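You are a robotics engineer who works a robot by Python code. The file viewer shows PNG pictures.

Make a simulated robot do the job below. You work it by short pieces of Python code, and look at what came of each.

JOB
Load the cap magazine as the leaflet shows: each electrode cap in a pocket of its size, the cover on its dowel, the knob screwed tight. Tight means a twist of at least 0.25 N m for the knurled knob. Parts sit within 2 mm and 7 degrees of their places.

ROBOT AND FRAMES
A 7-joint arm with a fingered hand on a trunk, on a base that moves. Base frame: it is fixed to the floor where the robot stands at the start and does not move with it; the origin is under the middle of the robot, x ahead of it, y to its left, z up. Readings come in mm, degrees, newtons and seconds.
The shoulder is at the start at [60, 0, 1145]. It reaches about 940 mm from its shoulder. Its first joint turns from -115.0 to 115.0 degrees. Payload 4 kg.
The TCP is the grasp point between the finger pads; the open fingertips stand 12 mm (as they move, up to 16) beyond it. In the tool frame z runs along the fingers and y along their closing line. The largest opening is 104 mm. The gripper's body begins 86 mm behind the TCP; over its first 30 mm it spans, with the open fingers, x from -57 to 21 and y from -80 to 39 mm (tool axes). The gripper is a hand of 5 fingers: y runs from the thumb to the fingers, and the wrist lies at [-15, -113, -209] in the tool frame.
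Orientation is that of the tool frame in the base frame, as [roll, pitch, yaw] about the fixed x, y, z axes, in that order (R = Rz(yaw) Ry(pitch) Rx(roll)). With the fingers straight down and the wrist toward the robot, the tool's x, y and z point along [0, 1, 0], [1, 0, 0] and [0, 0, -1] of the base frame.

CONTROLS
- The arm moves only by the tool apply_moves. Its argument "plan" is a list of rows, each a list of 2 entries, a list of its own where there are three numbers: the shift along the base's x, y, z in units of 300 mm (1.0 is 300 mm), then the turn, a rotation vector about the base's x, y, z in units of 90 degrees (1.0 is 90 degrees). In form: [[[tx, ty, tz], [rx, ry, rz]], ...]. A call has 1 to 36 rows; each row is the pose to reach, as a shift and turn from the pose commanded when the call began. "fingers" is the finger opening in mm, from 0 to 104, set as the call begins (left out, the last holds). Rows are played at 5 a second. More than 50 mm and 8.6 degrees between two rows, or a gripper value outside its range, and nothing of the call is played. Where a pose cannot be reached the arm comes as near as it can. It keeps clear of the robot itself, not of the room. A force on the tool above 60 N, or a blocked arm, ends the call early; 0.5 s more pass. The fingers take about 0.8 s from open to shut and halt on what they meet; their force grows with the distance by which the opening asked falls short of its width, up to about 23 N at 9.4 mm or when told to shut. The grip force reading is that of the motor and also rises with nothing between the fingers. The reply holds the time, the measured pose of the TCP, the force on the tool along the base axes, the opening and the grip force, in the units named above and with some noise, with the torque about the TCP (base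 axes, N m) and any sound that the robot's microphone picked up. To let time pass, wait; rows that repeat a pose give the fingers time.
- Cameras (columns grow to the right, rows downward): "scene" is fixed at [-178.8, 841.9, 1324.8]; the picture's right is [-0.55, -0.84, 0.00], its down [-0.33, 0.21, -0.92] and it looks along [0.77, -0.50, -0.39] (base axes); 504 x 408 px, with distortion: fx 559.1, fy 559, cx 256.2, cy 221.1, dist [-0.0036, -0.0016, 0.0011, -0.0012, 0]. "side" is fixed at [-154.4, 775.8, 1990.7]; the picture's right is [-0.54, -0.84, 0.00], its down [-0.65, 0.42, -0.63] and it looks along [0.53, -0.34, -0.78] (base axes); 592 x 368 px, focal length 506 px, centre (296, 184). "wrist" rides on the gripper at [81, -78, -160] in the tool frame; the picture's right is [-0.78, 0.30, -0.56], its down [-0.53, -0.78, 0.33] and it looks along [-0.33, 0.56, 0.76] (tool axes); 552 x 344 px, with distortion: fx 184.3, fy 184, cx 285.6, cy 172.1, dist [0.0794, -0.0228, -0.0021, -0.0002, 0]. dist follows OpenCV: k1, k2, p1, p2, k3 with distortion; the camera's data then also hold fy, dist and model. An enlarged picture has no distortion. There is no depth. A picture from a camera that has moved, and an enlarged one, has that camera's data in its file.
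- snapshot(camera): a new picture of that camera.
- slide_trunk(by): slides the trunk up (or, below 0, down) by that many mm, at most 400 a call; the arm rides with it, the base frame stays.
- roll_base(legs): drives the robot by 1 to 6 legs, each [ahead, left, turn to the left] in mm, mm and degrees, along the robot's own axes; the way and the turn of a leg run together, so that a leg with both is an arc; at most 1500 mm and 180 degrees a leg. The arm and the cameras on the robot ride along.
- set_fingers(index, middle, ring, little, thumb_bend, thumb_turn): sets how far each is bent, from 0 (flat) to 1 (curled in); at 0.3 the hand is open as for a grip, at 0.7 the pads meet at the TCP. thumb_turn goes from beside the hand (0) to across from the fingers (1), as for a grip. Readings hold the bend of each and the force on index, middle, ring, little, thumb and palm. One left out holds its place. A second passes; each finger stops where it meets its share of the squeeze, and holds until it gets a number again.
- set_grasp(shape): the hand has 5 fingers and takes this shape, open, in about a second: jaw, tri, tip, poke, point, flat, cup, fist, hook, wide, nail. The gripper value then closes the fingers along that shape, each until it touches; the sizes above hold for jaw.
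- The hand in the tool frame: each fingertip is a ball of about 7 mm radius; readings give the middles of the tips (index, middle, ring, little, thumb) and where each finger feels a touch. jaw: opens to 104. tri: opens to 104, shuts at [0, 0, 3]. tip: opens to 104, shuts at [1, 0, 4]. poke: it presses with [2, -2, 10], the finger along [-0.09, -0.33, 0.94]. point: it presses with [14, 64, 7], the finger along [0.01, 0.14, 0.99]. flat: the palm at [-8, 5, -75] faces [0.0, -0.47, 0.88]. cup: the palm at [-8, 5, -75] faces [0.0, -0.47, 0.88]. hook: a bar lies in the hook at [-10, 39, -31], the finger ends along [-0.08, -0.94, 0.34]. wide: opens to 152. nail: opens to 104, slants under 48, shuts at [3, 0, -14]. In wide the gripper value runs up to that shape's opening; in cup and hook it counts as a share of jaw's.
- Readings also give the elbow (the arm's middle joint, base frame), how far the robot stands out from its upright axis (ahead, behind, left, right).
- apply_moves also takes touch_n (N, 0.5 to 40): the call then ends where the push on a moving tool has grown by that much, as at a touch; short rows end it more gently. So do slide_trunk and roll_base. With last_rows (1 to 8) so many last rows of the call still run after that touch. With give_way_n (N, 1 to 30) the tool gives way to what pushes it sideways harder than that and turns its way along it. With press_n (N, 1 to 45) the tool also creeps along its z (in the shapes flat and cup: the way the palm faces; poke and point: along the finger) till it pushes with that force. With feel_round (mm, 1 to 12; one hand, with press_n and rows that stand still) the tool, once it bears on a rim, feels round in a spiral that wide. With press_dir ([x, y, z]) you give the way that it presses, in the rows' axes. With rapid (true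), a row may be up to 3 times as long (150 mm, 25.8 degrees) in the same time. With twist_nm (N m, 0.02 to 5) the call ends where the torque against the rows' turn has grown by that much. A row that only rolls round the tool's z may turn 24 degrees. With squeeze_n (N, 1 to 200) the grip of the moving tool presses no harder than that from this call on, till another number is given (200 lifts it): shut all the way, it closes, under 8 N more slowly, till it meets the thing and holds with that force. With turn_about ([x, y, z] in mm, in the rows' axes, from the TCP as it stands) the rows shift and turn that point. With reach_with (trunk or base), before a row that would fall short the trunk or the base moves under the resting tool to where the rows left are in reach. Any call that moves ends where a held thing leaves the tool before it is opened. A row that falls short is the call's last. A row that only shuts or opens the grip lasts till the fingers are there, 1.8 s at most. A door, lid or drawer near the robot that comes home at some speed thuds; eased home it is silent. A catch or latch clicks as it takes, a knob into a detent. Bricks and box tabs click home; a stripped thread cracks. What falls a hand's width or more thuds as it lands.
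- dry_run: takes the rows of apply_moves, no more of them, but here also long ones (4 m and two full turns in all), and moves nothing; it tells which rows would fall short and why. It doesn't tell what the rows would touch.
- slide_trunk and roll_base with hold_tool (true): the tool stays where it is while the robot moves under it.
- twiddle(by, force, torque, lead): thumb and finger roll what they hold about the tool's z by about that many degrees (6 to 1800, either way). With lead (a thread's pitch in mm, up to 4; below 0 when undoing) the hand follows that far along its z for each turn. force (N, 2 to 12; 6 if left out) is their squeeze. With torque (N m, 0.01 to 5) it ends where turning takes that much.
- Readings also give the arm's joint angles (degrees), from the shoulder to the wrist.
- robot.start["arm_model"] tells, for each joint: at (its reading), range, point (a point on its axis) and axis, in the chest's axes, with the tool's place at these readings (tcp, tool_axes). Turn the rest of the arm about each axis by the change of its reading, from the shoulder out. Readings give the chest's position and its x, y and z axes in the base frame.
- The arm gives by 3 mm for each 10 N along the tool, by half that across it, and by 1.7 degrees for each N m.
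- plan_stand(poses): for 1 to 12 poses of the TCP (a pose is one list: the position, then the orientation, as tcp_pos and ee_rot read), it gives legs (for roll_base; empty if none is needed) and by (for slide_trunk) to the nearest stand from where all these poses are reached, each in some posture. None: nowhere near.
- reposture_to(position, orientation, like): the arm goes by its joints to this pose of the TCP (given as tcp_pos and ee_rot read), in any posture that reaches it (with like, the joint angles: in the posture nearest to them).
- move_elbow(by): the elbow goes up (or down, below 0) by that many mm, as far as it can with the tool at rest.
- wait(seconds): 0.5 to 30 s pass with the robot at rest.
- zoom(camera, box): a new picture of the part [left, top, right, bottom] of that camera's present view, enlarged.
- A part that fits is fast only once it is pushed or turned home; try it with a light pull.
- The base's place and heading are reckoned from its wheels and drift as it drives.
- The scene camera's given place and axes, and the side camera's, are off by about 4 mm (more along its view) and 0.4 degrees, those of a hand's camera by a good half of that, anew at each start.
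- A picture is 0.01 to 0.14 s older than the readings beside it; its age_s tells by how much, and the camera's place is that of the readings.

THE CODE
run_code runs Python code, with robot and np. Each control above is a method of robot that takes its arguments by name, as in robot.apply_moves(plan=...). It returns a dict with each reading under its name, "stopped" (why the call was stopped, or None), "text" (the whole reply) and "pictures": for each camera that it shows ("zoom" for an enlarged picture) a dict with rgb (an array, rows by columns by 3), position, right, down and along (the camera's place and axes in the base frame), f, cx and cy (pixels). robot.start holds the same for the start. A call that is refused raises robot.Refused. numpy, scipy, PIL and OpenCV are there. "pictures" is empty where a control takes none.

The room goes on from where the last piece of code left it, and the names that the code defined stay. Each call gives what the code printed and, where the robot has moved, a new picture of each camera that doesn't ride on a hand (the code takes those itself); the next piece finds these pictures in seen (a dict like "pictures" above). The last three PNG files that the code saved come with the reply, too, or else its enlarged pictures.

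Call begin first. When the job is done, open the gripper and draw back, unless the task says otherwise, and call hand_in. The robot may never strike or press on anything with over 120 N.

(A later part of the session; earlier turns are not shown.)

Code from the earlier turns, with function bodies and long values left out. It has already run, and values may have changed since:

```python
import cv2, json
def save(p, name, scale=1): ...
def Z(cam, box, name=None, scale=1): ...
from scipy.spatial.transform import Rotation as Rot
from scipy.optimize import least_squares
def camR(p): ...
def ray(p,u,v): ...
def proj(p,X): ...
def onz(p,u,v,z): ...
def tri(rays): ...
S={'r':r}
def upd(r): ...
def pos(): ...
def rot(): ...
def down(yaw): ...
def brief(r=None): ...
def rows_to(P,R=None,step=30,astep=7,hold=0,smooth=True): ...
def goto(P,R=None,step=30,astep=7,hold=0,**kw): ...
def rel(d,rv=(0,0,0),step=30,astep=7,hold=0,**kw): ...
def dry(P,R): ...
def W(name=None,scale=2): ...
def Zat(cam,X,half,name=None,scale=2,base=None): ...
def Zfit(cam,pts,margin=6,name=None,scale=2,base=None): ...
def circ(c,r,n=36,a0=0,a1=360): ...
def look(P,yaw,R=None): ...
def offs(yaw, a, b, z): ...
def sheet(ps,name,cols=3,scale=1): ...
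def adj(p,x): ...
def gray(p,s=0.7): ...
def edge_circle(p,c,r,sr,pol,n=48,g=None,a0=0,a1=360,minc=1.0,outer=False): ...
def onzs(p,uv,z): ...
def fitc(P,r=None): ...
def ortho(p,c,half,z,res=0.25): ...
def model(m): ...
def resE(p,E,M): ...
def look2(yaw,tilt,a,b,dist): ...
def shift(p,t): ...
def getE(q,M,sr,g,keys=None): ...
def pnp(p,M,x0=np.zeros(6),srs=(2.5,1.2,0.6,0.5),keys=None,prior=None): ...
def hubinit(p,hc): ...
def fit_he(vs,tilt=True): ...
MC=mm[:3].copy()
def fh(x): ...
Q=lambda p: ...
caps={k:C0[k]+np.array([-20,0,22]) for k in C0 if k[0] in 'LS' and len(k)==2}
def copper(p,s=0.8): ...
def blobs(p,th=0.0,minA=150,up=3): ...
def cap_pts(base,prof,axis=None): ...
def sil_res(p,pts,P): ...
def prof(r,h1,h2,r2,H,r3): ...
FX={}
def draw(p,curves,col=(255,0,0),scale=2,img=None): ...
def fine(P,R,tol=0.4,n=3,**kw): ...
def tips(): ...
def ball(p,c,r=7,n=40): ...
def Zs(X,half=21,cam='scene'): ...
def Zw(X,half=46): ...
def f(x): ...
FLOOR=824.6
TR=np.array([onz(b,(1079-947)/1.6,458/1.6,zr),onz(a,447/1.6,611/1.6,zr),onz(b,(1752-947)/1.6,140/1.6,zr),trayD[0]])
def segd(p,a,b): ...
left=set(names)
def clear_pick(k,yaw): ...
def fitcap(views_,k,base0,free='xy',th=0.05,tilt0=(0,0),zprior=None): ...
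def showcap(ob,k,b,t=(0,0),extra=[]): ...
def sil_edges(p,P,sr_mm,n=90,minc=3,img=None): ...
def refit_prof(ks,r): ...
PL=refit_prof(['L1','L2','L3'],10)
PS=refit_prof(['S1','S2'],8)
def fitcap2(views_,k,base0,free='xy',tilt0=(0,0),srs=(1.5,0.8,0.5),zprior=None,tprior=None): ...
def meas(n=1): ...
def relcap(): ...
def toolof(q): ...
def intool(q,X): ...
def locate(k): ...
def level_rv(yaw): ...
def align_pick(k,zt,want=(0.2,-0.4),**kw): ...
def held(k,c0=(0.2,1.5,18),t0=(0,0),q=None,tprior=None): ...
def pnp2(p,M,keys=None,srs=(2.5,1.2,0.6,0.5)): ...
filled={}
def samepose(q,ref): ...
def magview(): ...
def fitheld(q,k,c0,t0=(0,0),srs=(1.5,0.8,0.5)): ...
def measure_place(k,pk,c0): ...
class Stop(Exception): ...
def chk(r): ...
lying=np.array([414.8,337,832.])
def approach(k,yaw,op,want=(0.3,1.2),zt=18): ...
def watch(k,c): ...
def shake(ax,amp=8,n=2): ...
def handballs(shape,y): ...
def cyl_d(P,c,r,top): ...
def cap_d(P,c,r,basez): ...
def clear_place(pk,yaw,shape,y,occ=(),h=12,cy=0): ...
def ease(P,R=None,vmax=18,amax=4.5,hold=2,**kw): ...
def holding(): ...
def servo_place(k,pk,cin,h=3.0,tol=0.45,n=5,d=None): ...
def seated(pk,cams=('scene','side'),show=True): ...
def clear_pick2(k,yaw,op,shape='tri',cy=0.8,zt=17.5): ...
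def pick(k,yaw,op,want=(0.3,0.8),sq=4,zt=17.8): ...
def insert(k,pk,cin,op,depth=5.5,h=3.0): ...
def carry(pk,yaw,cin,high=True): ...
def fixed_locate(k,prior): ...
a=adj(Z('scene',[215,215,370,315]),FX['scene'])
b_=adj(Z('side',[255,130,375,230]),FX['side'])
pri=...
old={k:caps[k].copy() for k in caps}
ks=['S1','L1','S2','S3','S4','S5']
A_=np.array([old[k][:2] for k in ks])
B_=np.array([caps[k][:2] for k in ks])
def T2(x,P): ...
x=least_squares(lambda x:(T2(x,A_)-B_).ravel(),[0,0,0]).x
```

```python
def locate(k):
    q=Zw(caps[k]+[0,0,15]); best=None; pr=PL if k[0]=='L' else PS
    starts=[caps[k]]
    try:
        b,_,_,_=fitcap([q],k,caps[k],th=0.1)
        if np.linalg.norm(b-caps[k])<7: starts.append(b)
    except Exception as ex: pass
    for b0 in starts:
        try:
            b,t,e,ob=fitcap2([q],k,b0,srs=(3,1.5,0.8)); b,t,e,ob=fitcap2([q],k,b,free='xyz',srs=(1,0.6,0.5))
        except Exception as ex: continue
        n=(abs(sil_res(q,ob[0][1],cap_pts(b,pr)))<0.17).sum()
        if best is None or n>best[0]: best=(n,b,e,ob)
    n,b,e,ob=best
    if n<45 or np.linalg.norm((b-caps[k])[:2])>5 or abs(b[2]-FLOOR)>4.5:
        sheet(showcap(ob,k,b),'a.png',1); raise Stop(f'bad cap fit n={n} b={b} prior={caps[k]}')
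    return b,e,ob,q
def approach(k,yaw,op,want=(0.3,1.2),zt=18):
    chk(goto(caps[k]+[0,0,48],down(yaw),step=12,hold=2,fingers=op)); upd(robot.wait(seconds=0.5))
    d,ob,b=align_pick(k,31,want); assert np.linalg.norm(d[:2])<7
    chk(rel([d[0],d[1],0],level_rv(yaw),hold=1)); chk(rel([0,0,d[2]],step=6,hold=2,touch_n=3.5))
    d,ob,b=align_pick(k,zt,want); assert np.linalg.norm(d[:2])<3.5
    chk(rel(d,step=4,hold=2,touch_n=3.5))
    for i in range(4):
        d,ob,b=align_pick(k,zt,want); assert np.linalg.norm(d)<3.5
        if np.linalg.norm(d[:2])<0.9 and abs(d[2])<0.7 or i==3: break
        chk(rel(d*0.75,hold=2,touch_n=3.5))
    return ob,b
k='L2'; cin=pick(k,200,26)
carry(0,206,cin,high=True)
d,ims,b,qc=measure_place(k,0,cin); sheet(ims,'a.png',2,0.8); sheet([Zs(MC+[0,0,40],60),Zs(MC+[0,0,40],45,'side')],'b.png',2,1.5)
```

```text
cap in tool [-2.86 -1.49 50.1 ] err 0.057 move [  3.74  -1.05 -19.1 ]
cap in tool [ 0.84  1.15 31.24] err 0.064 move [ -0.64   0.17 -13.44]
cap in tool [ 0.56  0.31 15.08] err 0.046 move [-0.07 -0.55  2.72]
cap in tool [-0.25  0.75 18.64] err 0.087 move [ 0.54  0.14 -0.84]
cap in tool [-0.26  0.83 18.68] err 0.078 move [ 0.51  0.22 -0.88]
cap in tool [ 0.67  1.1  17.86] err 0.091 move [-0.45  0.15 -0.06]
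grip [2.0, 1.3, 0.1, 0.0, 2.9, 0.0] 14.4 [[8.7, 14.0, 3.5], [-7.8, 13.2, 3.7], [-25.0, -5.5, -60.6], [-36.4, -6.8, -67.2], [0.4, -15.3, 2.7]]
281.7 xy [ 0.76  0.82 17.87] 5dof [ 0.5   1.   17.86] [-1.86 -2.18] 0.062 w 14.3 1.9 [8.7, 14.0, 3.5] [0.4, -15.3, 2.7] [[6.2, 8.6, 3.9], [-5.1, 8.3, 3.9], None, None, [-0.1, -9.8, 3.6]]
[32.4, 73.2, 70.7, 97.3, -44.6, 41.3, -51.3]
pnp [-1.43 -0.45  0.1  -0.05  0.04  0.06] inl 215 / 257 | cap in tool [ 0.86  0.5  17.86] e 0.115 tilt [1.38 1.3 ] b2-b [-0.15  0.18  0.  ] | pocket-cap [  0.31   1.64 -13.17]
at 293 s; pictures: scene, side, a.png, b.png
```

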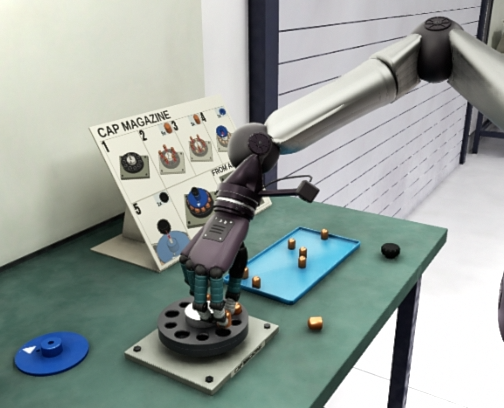

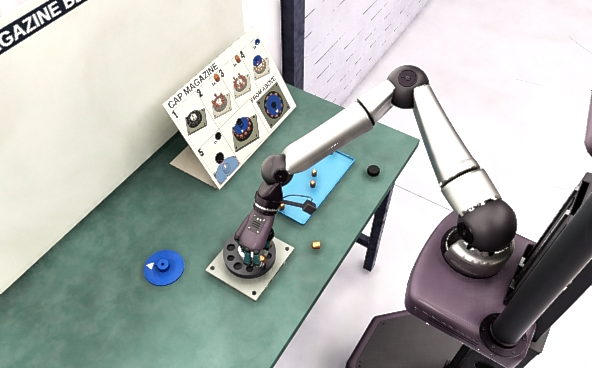

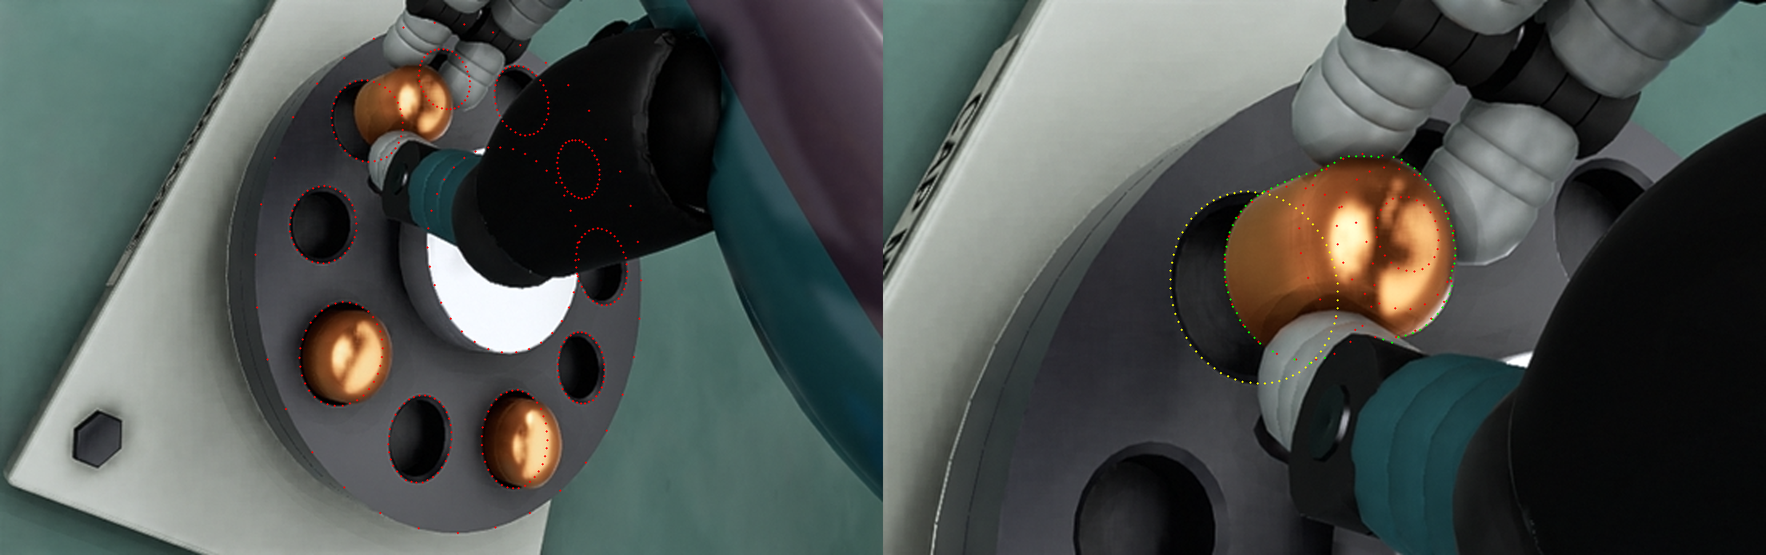

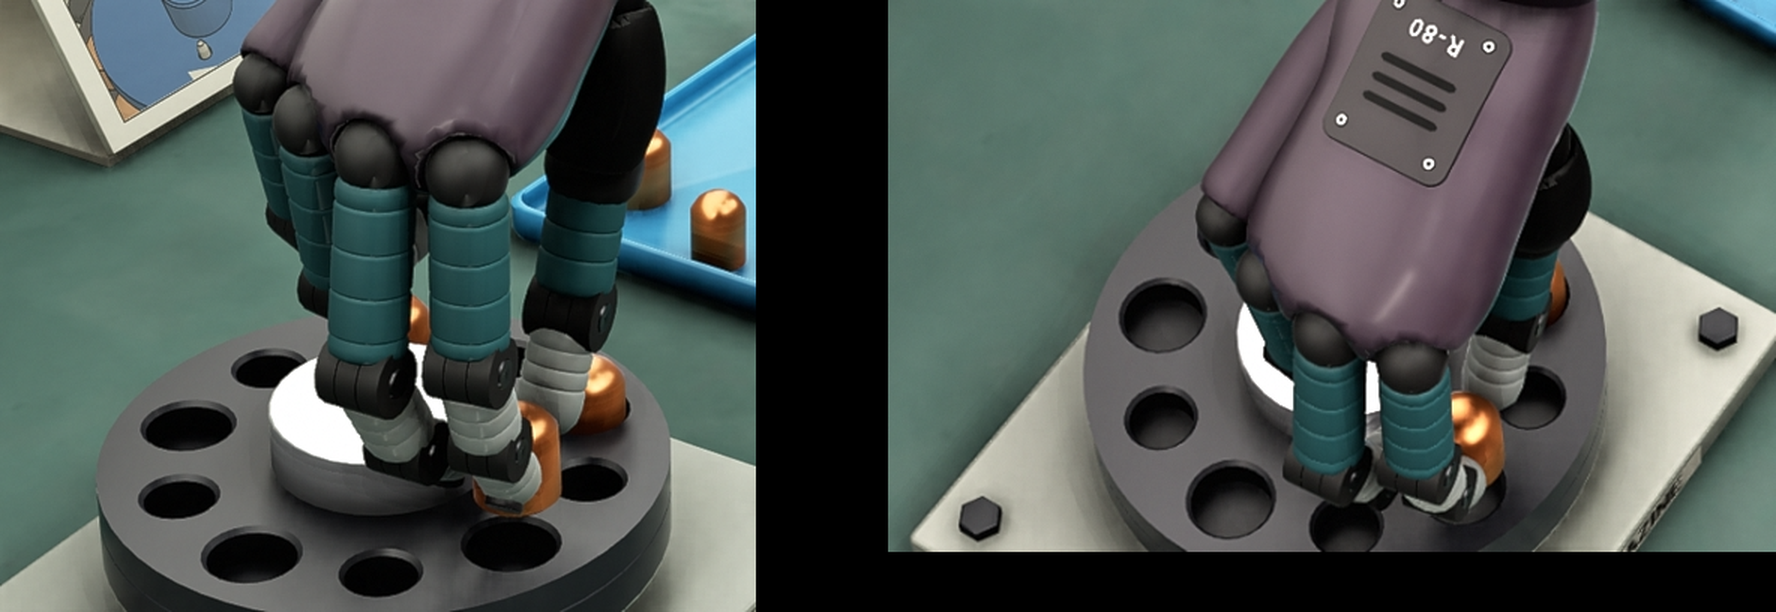

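```python
b3,t3,e3,_=fitcap2([qc],k,b,free='xyz',srs=(1.2,0.7,0.5)); print(intool(qc,b3),e3)
b3,t3,e3,_=fitcap2([qc],k,b,free='all',srs=(1.2,0.7,0.5)); print(intool(qc,b3),t3,e3,S['r']['finger forces'])
insert(k,0,cin,22,depth=5.0)
```

```text
[ 1.51 -0.17 16.25] 0.061336818783812336
[ 1.59 -0.04 15.77] [3.45 0.16] 0.05263820239613784 [2.2, 0.9, 0.0, 0.0, 3.0, 0.1]
pnp [-1.45 -0.46  0.11 -0.05  0.04  0.05] inl 216 / 257 | cap in tool [ 0.86  0.48 17.86] e 0.122 tilt [1.25 1.25] b2-b [-0.16  0.17  0.  ] | pocket-cap [  0.3    1.65 -13.15]
pnp [-1.03 -1.56  0.86  0.01  0.03  0.07] inl 209 / 246 | cap in tool [ 0.85  0.49 17.86] e 0.109 tilt [1.25 1.1 ] b2-b [-0.13  0.17  0.  ] | pocket-cap [ 0.36  0.56 -6.14]
pnp [-0.61 -0.59  0.31  0.03  0.03  0.1 ] inl 218 / 253 | cap in tool [ 0.68  0.53 17.86] e 0.14 tilt [1.36 1.4 ] b2-b [-0.15  0.17  0.  ] | pocket-cap [ 0.3   0.45 -2.23]
pnp [-1.51 -0.07  0.92 -0.02  0.01  0.08] inl 219 / 248 | cap in tool [ 0.68  0.53 17.86] e 0.122 tilt [1.57 1.21] b2-b [-0.13  0.19  0.  ] | pocket-cap [-0.18 -0.38 -2.36]
t 297.3 pos [429.4, 502.1, 880.7] rot [179.8, -0.1, -154.0] F [0.2, 0.4, 0.2] T [0.04, -0.03, -0.02] w 13.0 gf 3.8 ff [2.0, 1.3, 0.0, 0.0, 3.0, 0.1] stop None
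pnp [-1.25  0.39  0.2   0.03 -0.01  0.02] inl 197 / 228 | cap in tool [ 0.18  1.05 17.86] e 0.193 tilt [ 7.02 -0.17] b2-b [0.03 0.92 0.  ] | pocket-cap [-0.16 -1.27  5.28]
t 299.2 pos [429.4, 502.0, 880.9] rot [179.8, -0.1, -154.0] F [-1.2, -1.0, -0.6] T [0.02, 0.0, 0.03] w 21.8 gf 0.0 ff [0.1, 0.1, 0.1, 0.1, 0.0, 0.1] stop None
pocket 0 base depth (n,z) wrist, scene [(np.int64(26), np.float64(-12.385695006478842)), (np.int64(21), np.float64(-9.197768998376176))]
at 301 s; pictures: scene, side, a.png
```

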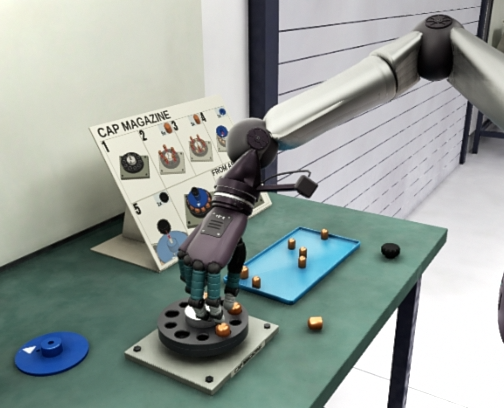

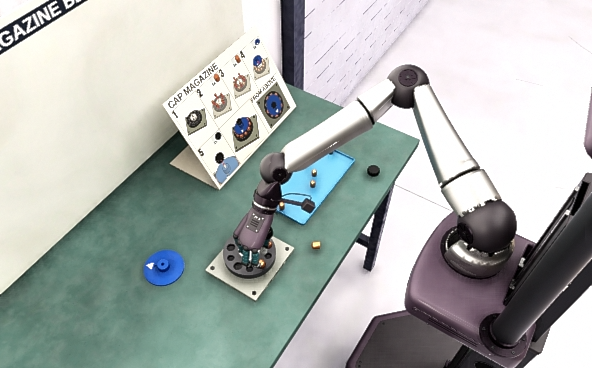

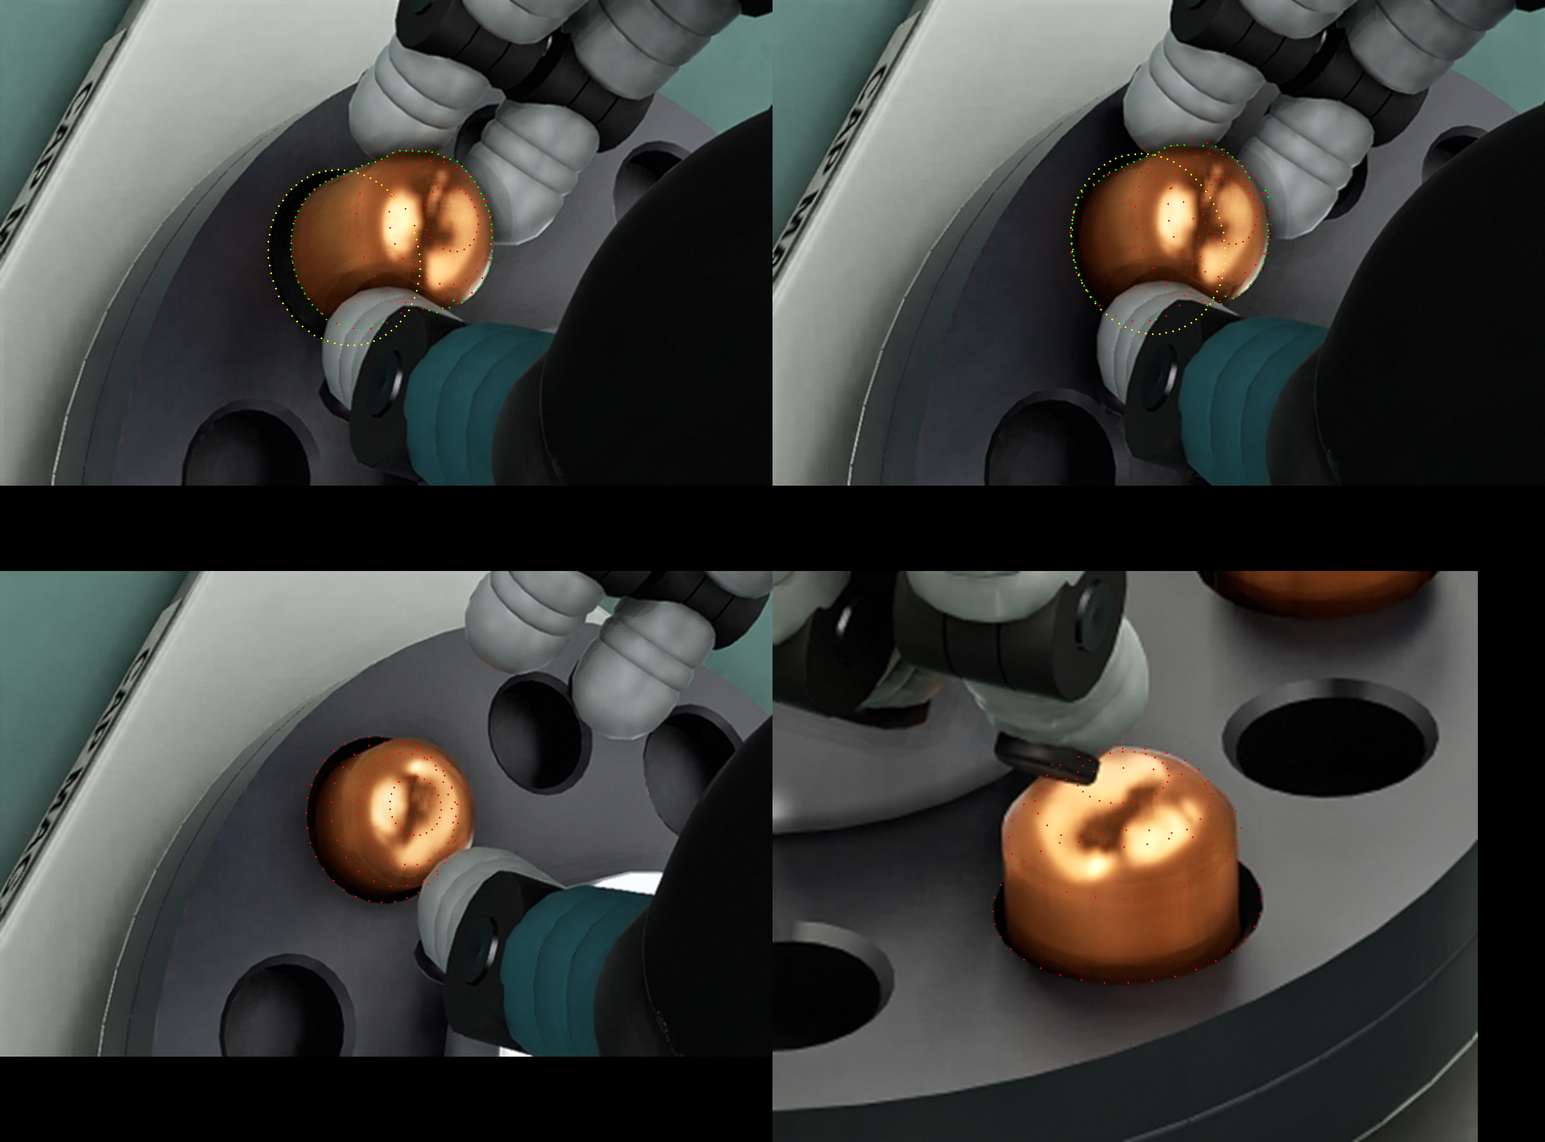

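```python
chk(rel([0,0,955-pos()[2]],step=10,touch_n=4))
k='L1'
ease(np.r_[caps[k][:2],950],down(215),vmax=35,hold=0)
cin=pick(k,215,24,sq=4.5)
carry(6,210,cin,high=True)
insert(k,6,cin,22,depth=5.0)
```

```text
cap in tool [-2.87 -0.32 48.67] err 0.052 move [  3.17   0.94 -17.67]
cap in tool [ 0.43  0.63 30.72] err 0.087 move [  0.04  -0.24 -12.92]
cap in tool [ 1.16 -0.59 16.18] err 0.038 move [ 0.1  -1.62  1.63]
cap in tool [ 0.55  1.37 17.42] err 0.042 move [-0.54  0.33  0.37]
grip [1.6, 2.4, 0.0, 0.1, 3.8, 0.0] 14.4 [[9.0, 14.9, 3.8], [-8.4, 14.0, 3.5], [-24.5, -7.0, -62.1], [-36.4, -6.9, -67.7], [0.8, -14.8, 3.0]]
315.0 xy [ 0.44  1.2  17.42] 5dof [ 0.28  1.51 17.42] [-2.99 -1.37] 0.051 w 14.4 1.6 [9.0, 14.9, 3.8] [0.8, -14.8, 3.0] [[4.6, 10.1, 4.1], [-5.4, 9.5, 3.9], None, None, [0.7, -7.9, 2.7]]
[23.8, 80.2, 73.1, 72.9, -41.3, 56.4, -64.5]
pnp [-0.81  0.36 -0.22  0.01  0.14  0.02] inl 325 / 346 | cap in tool [ 0.08  0.79 17.42] e 0.099 tilt [4.51 0.44] b2-b [-0.09  0.45 -0.  ] | pocket-cap [  0.6    0.18 -14.3 ]
pnp [-0.92  0.27  1.06 -0.02  0.1  -0.03] inl 308 / 332 | cap in tool [ 0.54  1.12 17.42] e 0.116 tilt [ 0.6  -1.64] b2-b [0.09 0.09 0.  ] | pocket-cap [ 1.31 -0.51 -5.33]
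pnp [-0.7   0.2  -0.35 -0.04  0.03  0.06] inl 320 / 333 | cap in tool [ 0.52  1.11 17.42] e 0.148 tilt [ 1.67 -2.22] b2-b [ 0.12  0.18 -0.  ] | pocket-cap [-0.2   0.21 -3.95]
STOP stopped in row 5: the force on the tool changed by as much as was asked; the commanded pose now lies on the row's line, as far along as the tool got
t 328.6 pos [516.2, 537.8, 883.7] rot [179.9, -0.1, -150.2] F [0.4, -0.3, -1.1] T [0.02, 0.0, 0.0] w 12.7 gf 4.0 ff [2.1, 2.4, 0.1, 0.1, 3.7, 0.0] stop stopped in row 5: the force on the tool changed by as much as was asked; the commanded pose now lies on the row's line, as far along as the tool got
pnp [-0.86  1.58  0.75  0.08  0.06  0.02] inl 297 / 320 | cap in tool [ 1.07  0.42 17.42] e 0.128 tilt [1.04 1.17] b2-b [-0.16  0.13  0.  ] | pocket-cap [-0.05  1.09  1.07]
Traceback (most recent call last):
  File "code49", line 7, in <module>
    insert(k,6,cin,22,depth=5.0)
    ~~~~~~^^^^^^^^^^^^^^^^^^^^^^
  File "code41", line 32, in insert
    sheet(ims+[cv2.resize(Zs(b+[0,0,10],25)['rgb'],None,fx=1.7,fy=1.7)],'a.png',2,0.8); raise Stop('not in')
                                                                                        ^^^^^^^^^^^^^^^^^^^^
Stop: not in
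at 329 s; pictures: scene, side, a.png
```

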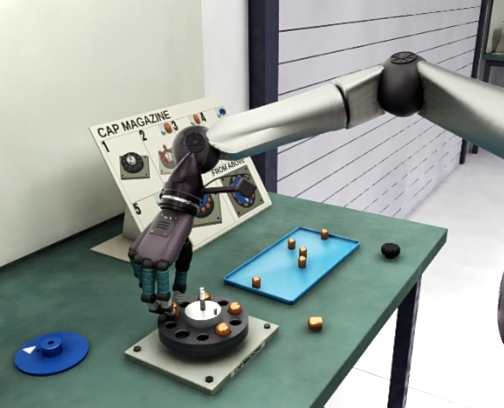

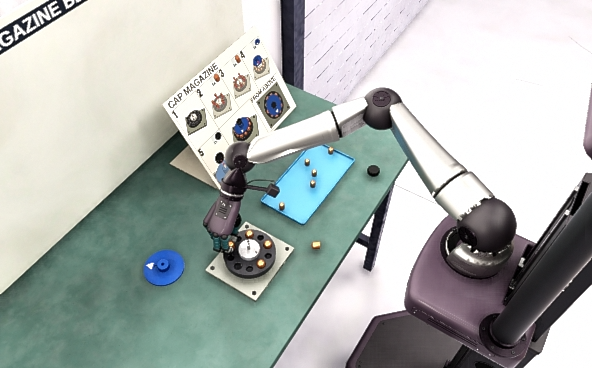

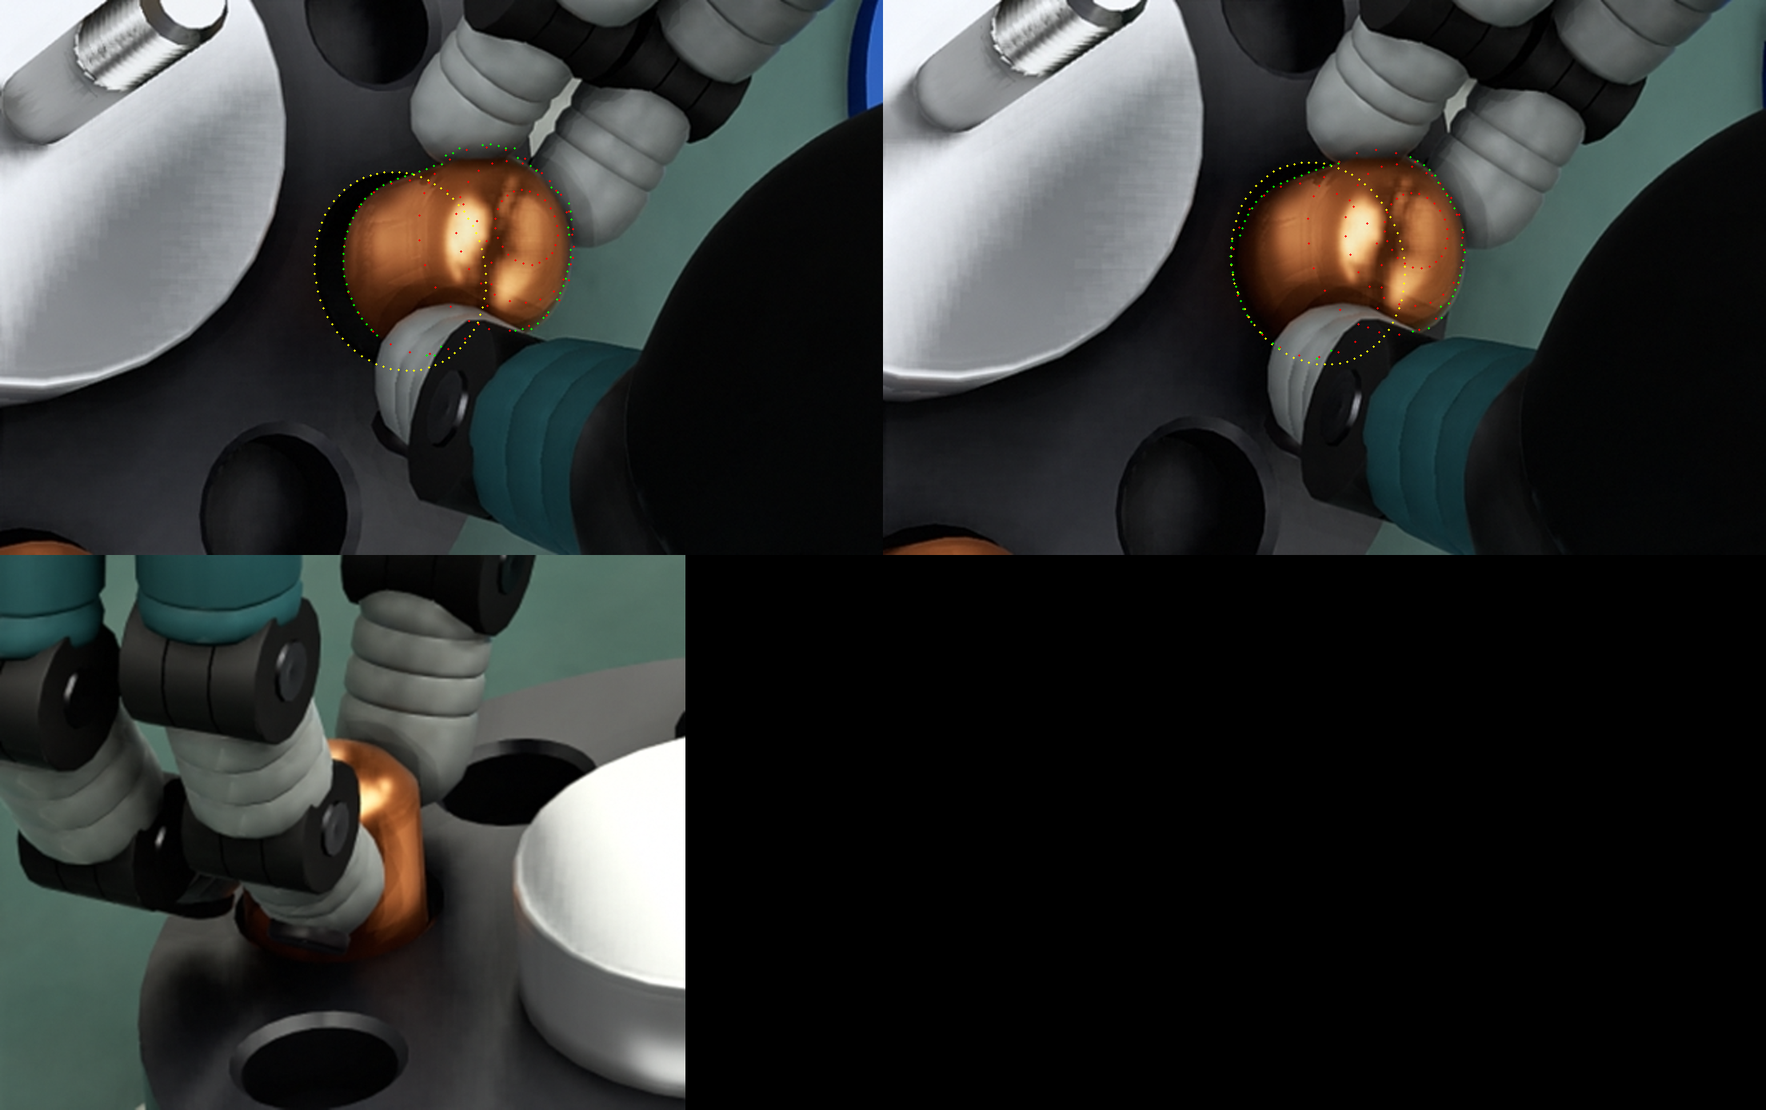

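```python
rel([0,0.8,0.3],hold=2,touch_n=3); d,ims,b,qc=measure_place(k,6,cin)
r=rel([0,0,d[2]-5.0],step=1,hold=2,touch_n=3); brief()
d,ims2,b,qc=measure_place(k,6,cin); sheet([ims[1],ims2[1],cv2.resize(Zs(b+[0,0,10],25)['rgb'],None,fx=1.7,fy=1.7)],'a.png',2,0.8)
```

```text
pnp [-1.11  1.32  0.74  0.02  0.15 -0.03] inl 306 / 323 | cap in tool [ 1.24  0.6  17.42] e 0.064 tilt [ 2.78 -0.02] b2-b [-0.    0.27 -0.  ] | pocket-cap [ 0.09  0.19 -0.01]
STOP stopped in row 8: the force on the tool changed by as much as was asked; the commanded pose now lies on the row's line, as far along as the tool got
t 331.6 pos [515.6, 539.2, 880.9] rot [180.0, -0.1, -150.2] F [0.7, -0.7, 0.5] T [-0.03, -0.01, 0.01] w 12.1 gf 4.2 ff [1.8, 2.0, 0.0, 0.0, 4.4, 0.0] stop stopped in row 8: the force on the tool changed by as much as was asked; the commanded pose now lies on the row's line, as far along as the tool got
pnp [-1.32  0.46  0.76  0.01  0.12  0.01] inl 294 / 318 | cap in tool [ 1.2   0.45 17.42] e 0.132 tilt [3.51 0.32] b2-b [-0.04  0.56  0.  ] | pocket-cap [0.05 0.31 4.72]
at 332 s; pictures: scene, side, a.png
```

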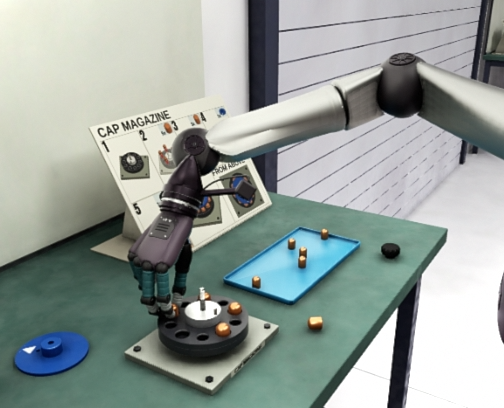

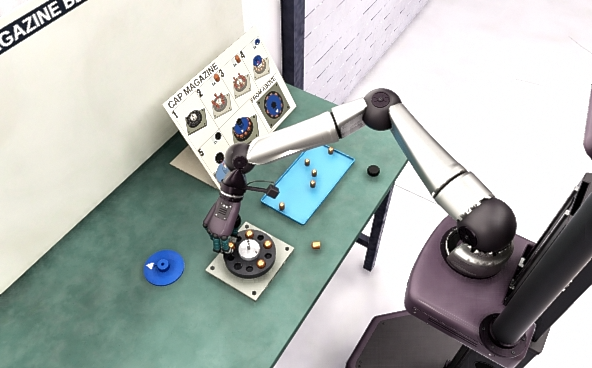

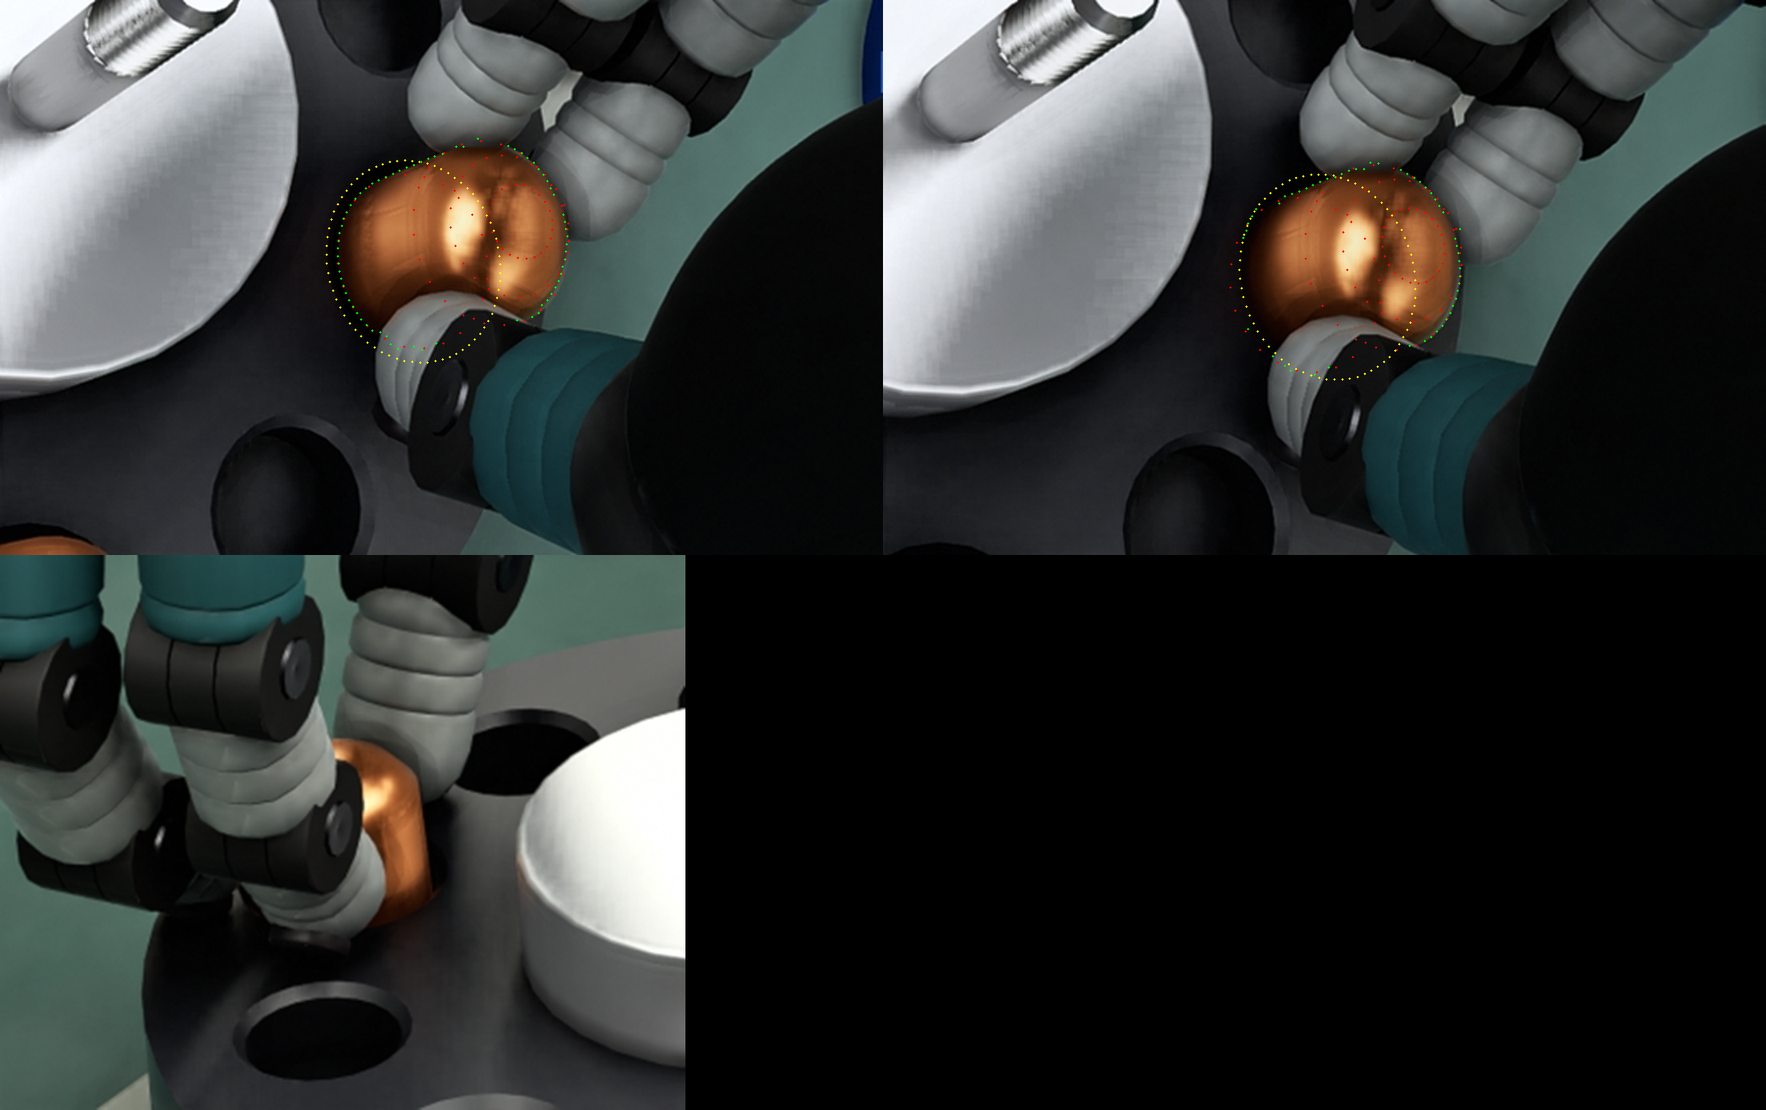

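```python
r=rel([0,0,0],hold=3,fingers=22); brief()
chk(rel([0,0,25],step=6,hold=2,touch_n=4)); filled[6]=k
chk(rel([0,0,50],step=10,hold=2))
sheet(seated(6),'a.png',2,0.8)
```

```text
t 333.4 pos [515.6, 539.5, 881.0] rot [179.9, -0.1, -150.2] F [-1.5, -0.3, -0.4] T [-0.03, 0.01, 0.04] w 19.2 gf 0.1 ff [0.0, 0.0, 0.0, 0.0, 0.0, 0.0] stop None
pocket 6 base depth (n,z) wrist, scene [(np.int64(21), np.float64(-8.748351461617798)), (np.int64(36), np.float64(-9.450086850915723))]
at 337 s; pictures: scene, side, a.png
```

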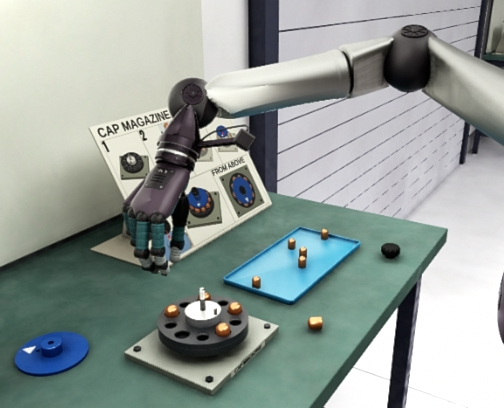

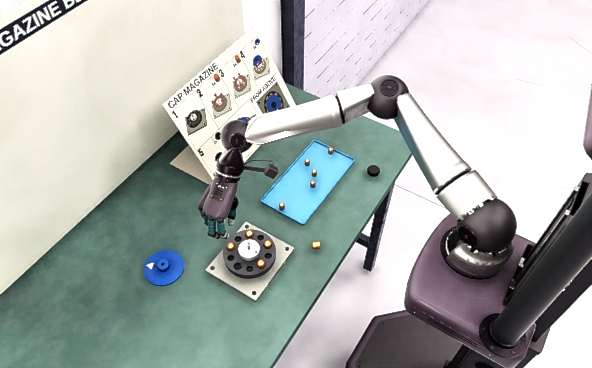

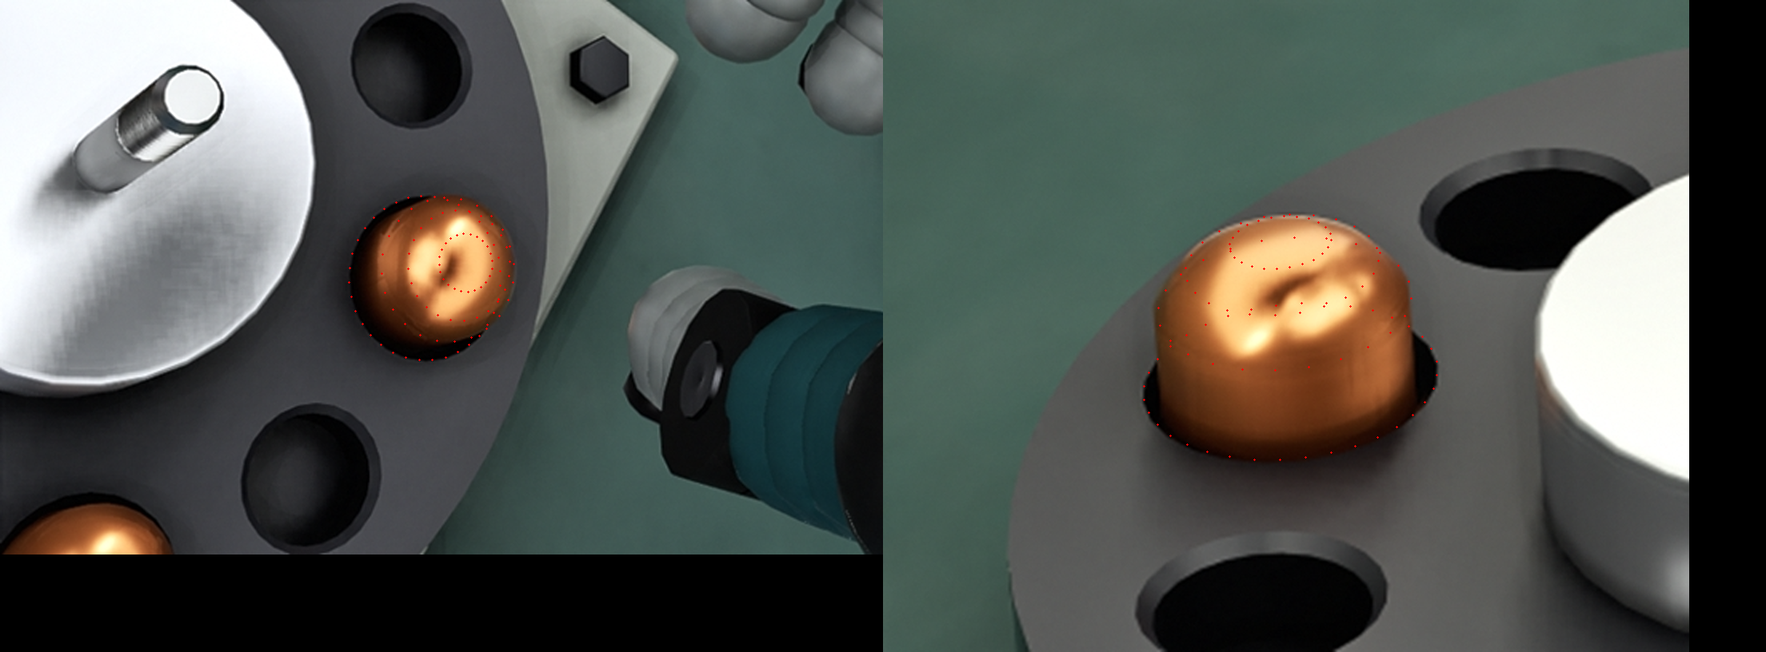

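```python
ease([520,400,980],down(150),vmax=35,amax=7,hold=0)
r=upd(robot.set_grasp(shape='tip'))
ease([470,330,960],down(100),vmax=35,amax=7,hold=0,fingers=30); print(S['r']['joint angles'])
def lean(yaw,a): return down(yaw)*Rot.from_rotvec([0,-a,0],degrees=True)
print(lean(57,25).apply([0,0,-1]))
ease([415,337,890],down(57),vmax=30,amax=7); upd(robot.wait(seconds=0.5)); print(S['r']['joint angles'],S['r']['elbow'])
def lie_pts(c,az,pr=PL):
    P=cap_pts(np.zeros(3),pr)-[0,0,11]
    return (Rot.from_euler('z',az,degrees=True)*Rot.from_euler('y',90,degrees=True)).apply(P)+c
def fit_lying(qs,c0,az0,freez=True):
    x=np.r_[c0,az0].astype(float)
    for sr in (4,2,1,0.6):
        ob=[(q,sil_edges(q,lie_pts(x[:3],x[3]),sr,minc=2)) for q in qs]
        s_=least_squares(lambda y:np.r_[np.concatenate([sil_res(q,e,lie_pts(y[:3],y[3])) for q,e in ob]),(y[2]-c0[2])*(0.02 if freez and sr<3 else 5)],x,loss='cauchy',f_scale=max(0.12,sr/5)); x=s_.x
    return x,np.median(abs(s_.fun)),ob
qs=[Zs(lying,21),Zs(lying,21,'side')]; x,e,ob=fit_lying(qs,lying,57); print('fixed',x,e)
q=Zw(lying); xw,e,obw=fit_lying([q],x[:3],x[3]); print('wrist',xw,e,intool(q,xw[:3]))
sheet([draw(q,[lie_pts(xw[:3],xw[3])]),draw(qs[0],[lie_pts(x[:3],x[3])])],'a.png',2,0.8)
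```

```text
[-51.0, 23.0, -44.6, 129.9, -7.9, -0.6, 35.0]
[0.23 0.35 0.91]
[-80.2, 54.5, -60.1, 125.3, 21.2, 22.0, 71.2] [50.3, 406.6, 1333.9]
fixed [416.24 336.94 828.35  57.9 ] 0.1275454929672472
wrist [417.06 336.74 824.38  60.73] 0.08760248778177196 [ 1.05  2.05 63.84]
at 346 s; pictures: scene, side, a.png
```

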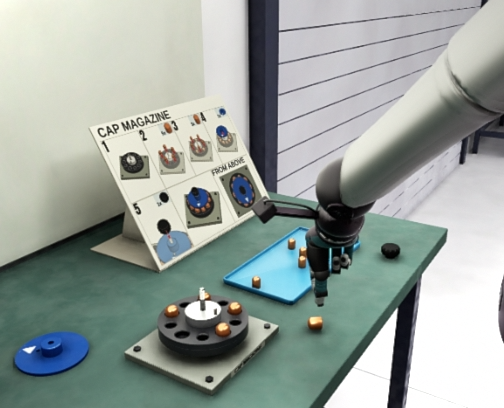

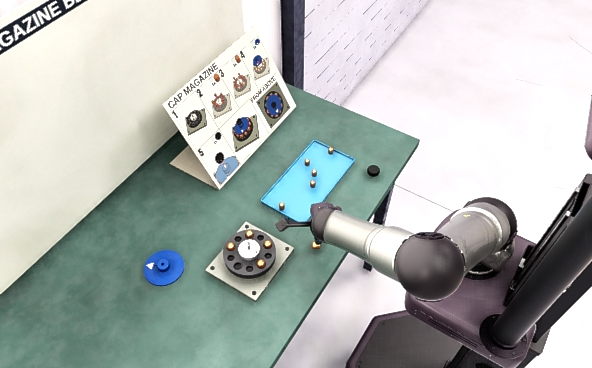

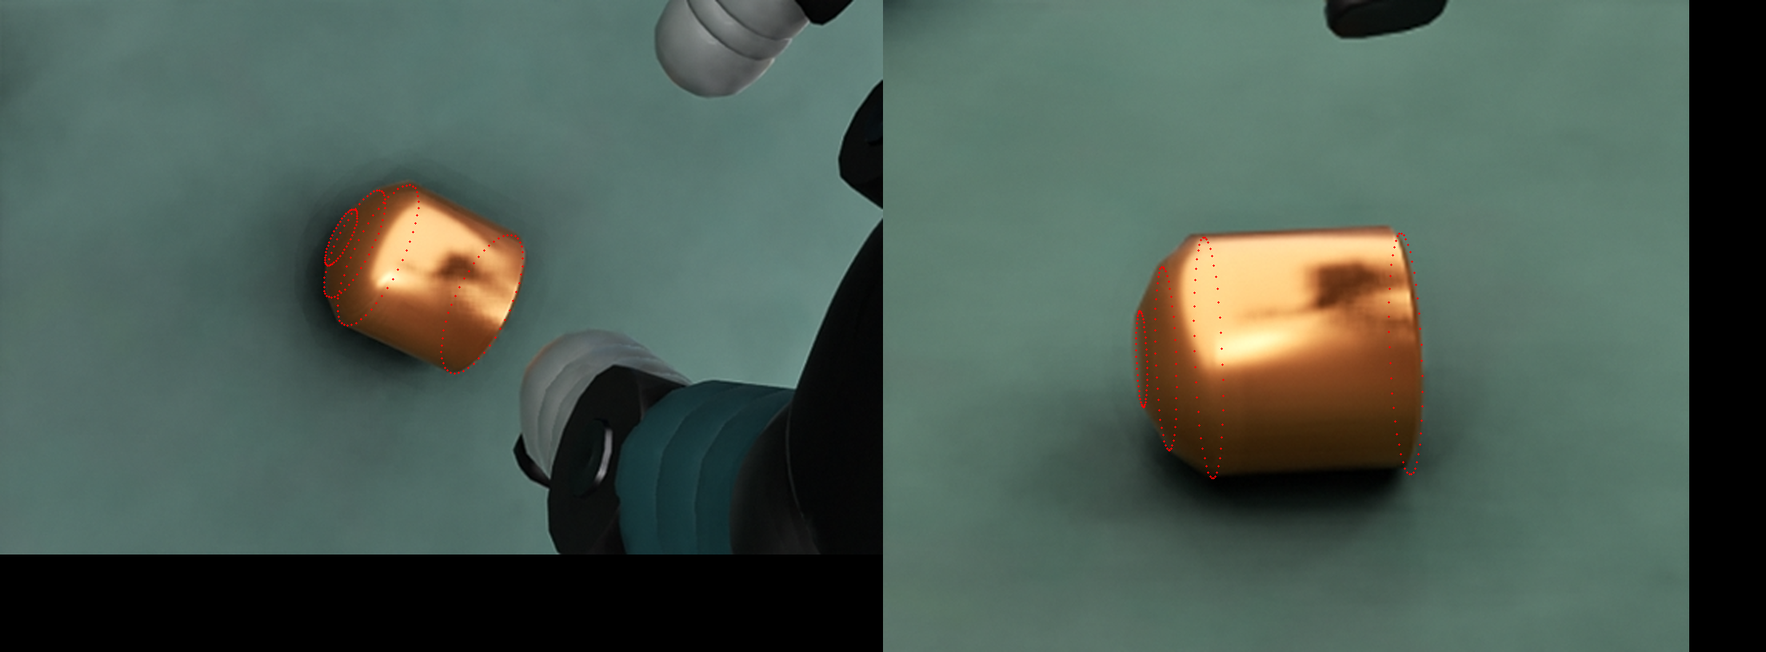

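```python
u=np.array([np.cos(np.radians(59)),np.sin(np.radians(59)),0])
P=np.r_[(x[:3]-u*42)[:2],846]
chk(goto(P,down(59),step=12,hold=2,fingers=24)); upd(robot.wait(seconds=0.5)); z0=pos()[2]
r=rel([0,0,-22],step=1,touch_n=2.5); brief(); print(r['fingertips'],r.get('touch'))
zs=[pos()[2],toolof(Q(W()))[0][2]]; print(zs)
a=Zs(pos()+u*20,25)
chk(rel([0,0,40],step=8,hold=1))
save(a,'a.png',1.5)
for L_ in (25,35): print(L_,dry([417,337,832],lean(59,L_)))
```

```text
STOP stopped in row 17: the force on the tool changed by as much as was asked; the commanded pose now lies on the row's line, as far along as the tool got
t 352.7 pos [395.5, 300.2, 833.2] rot [-180.0, -0.1, 59.3] F [1.0, -0.3, 2.9] T [-0.03, -0.04, 0.0] w 22.5 gf 0.0 ff [1.9, 0.0, 0.0, 0.1, 0.1, 0.0] stop stopped in row 17: the force on the tool changed by as much as was asked; the commanded pose now lies on the row's line, as far along as the tool got
[[0.0, 18.8, 4.4], [-9.5, -3.8, -47.1], [-24.6, -6.7, -54.8], [-36.0, -8.0, -61.3], [-0.3, -20.6, 2.1]] [[2.6, 20.7, 12.9], None, None, None, None]
[np.float64(833.2), np.float64(831.1700162921176)]
25 every row is in reach
fingertips at the last pose, as now bent (base frame): [[431.0, 327.0, 829.0], [418.0, 350.0, 879.0], [409.0, 342.0, 893.0], [405.0, 336.0, 904.0], [397.0, 347.0, 830.0]]
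35 every row is in reach
fingertips at the last pose, as now bent (base frame): [[430.0, 326.0, 830.0], [422.0, 357.0, 877.0], [415.0, 351.0, 892.0], [411.0, 347.0, 904.0], [397.0, 347.0, 830.0]]
at 354 s; pictures: scene, side, a.png
```

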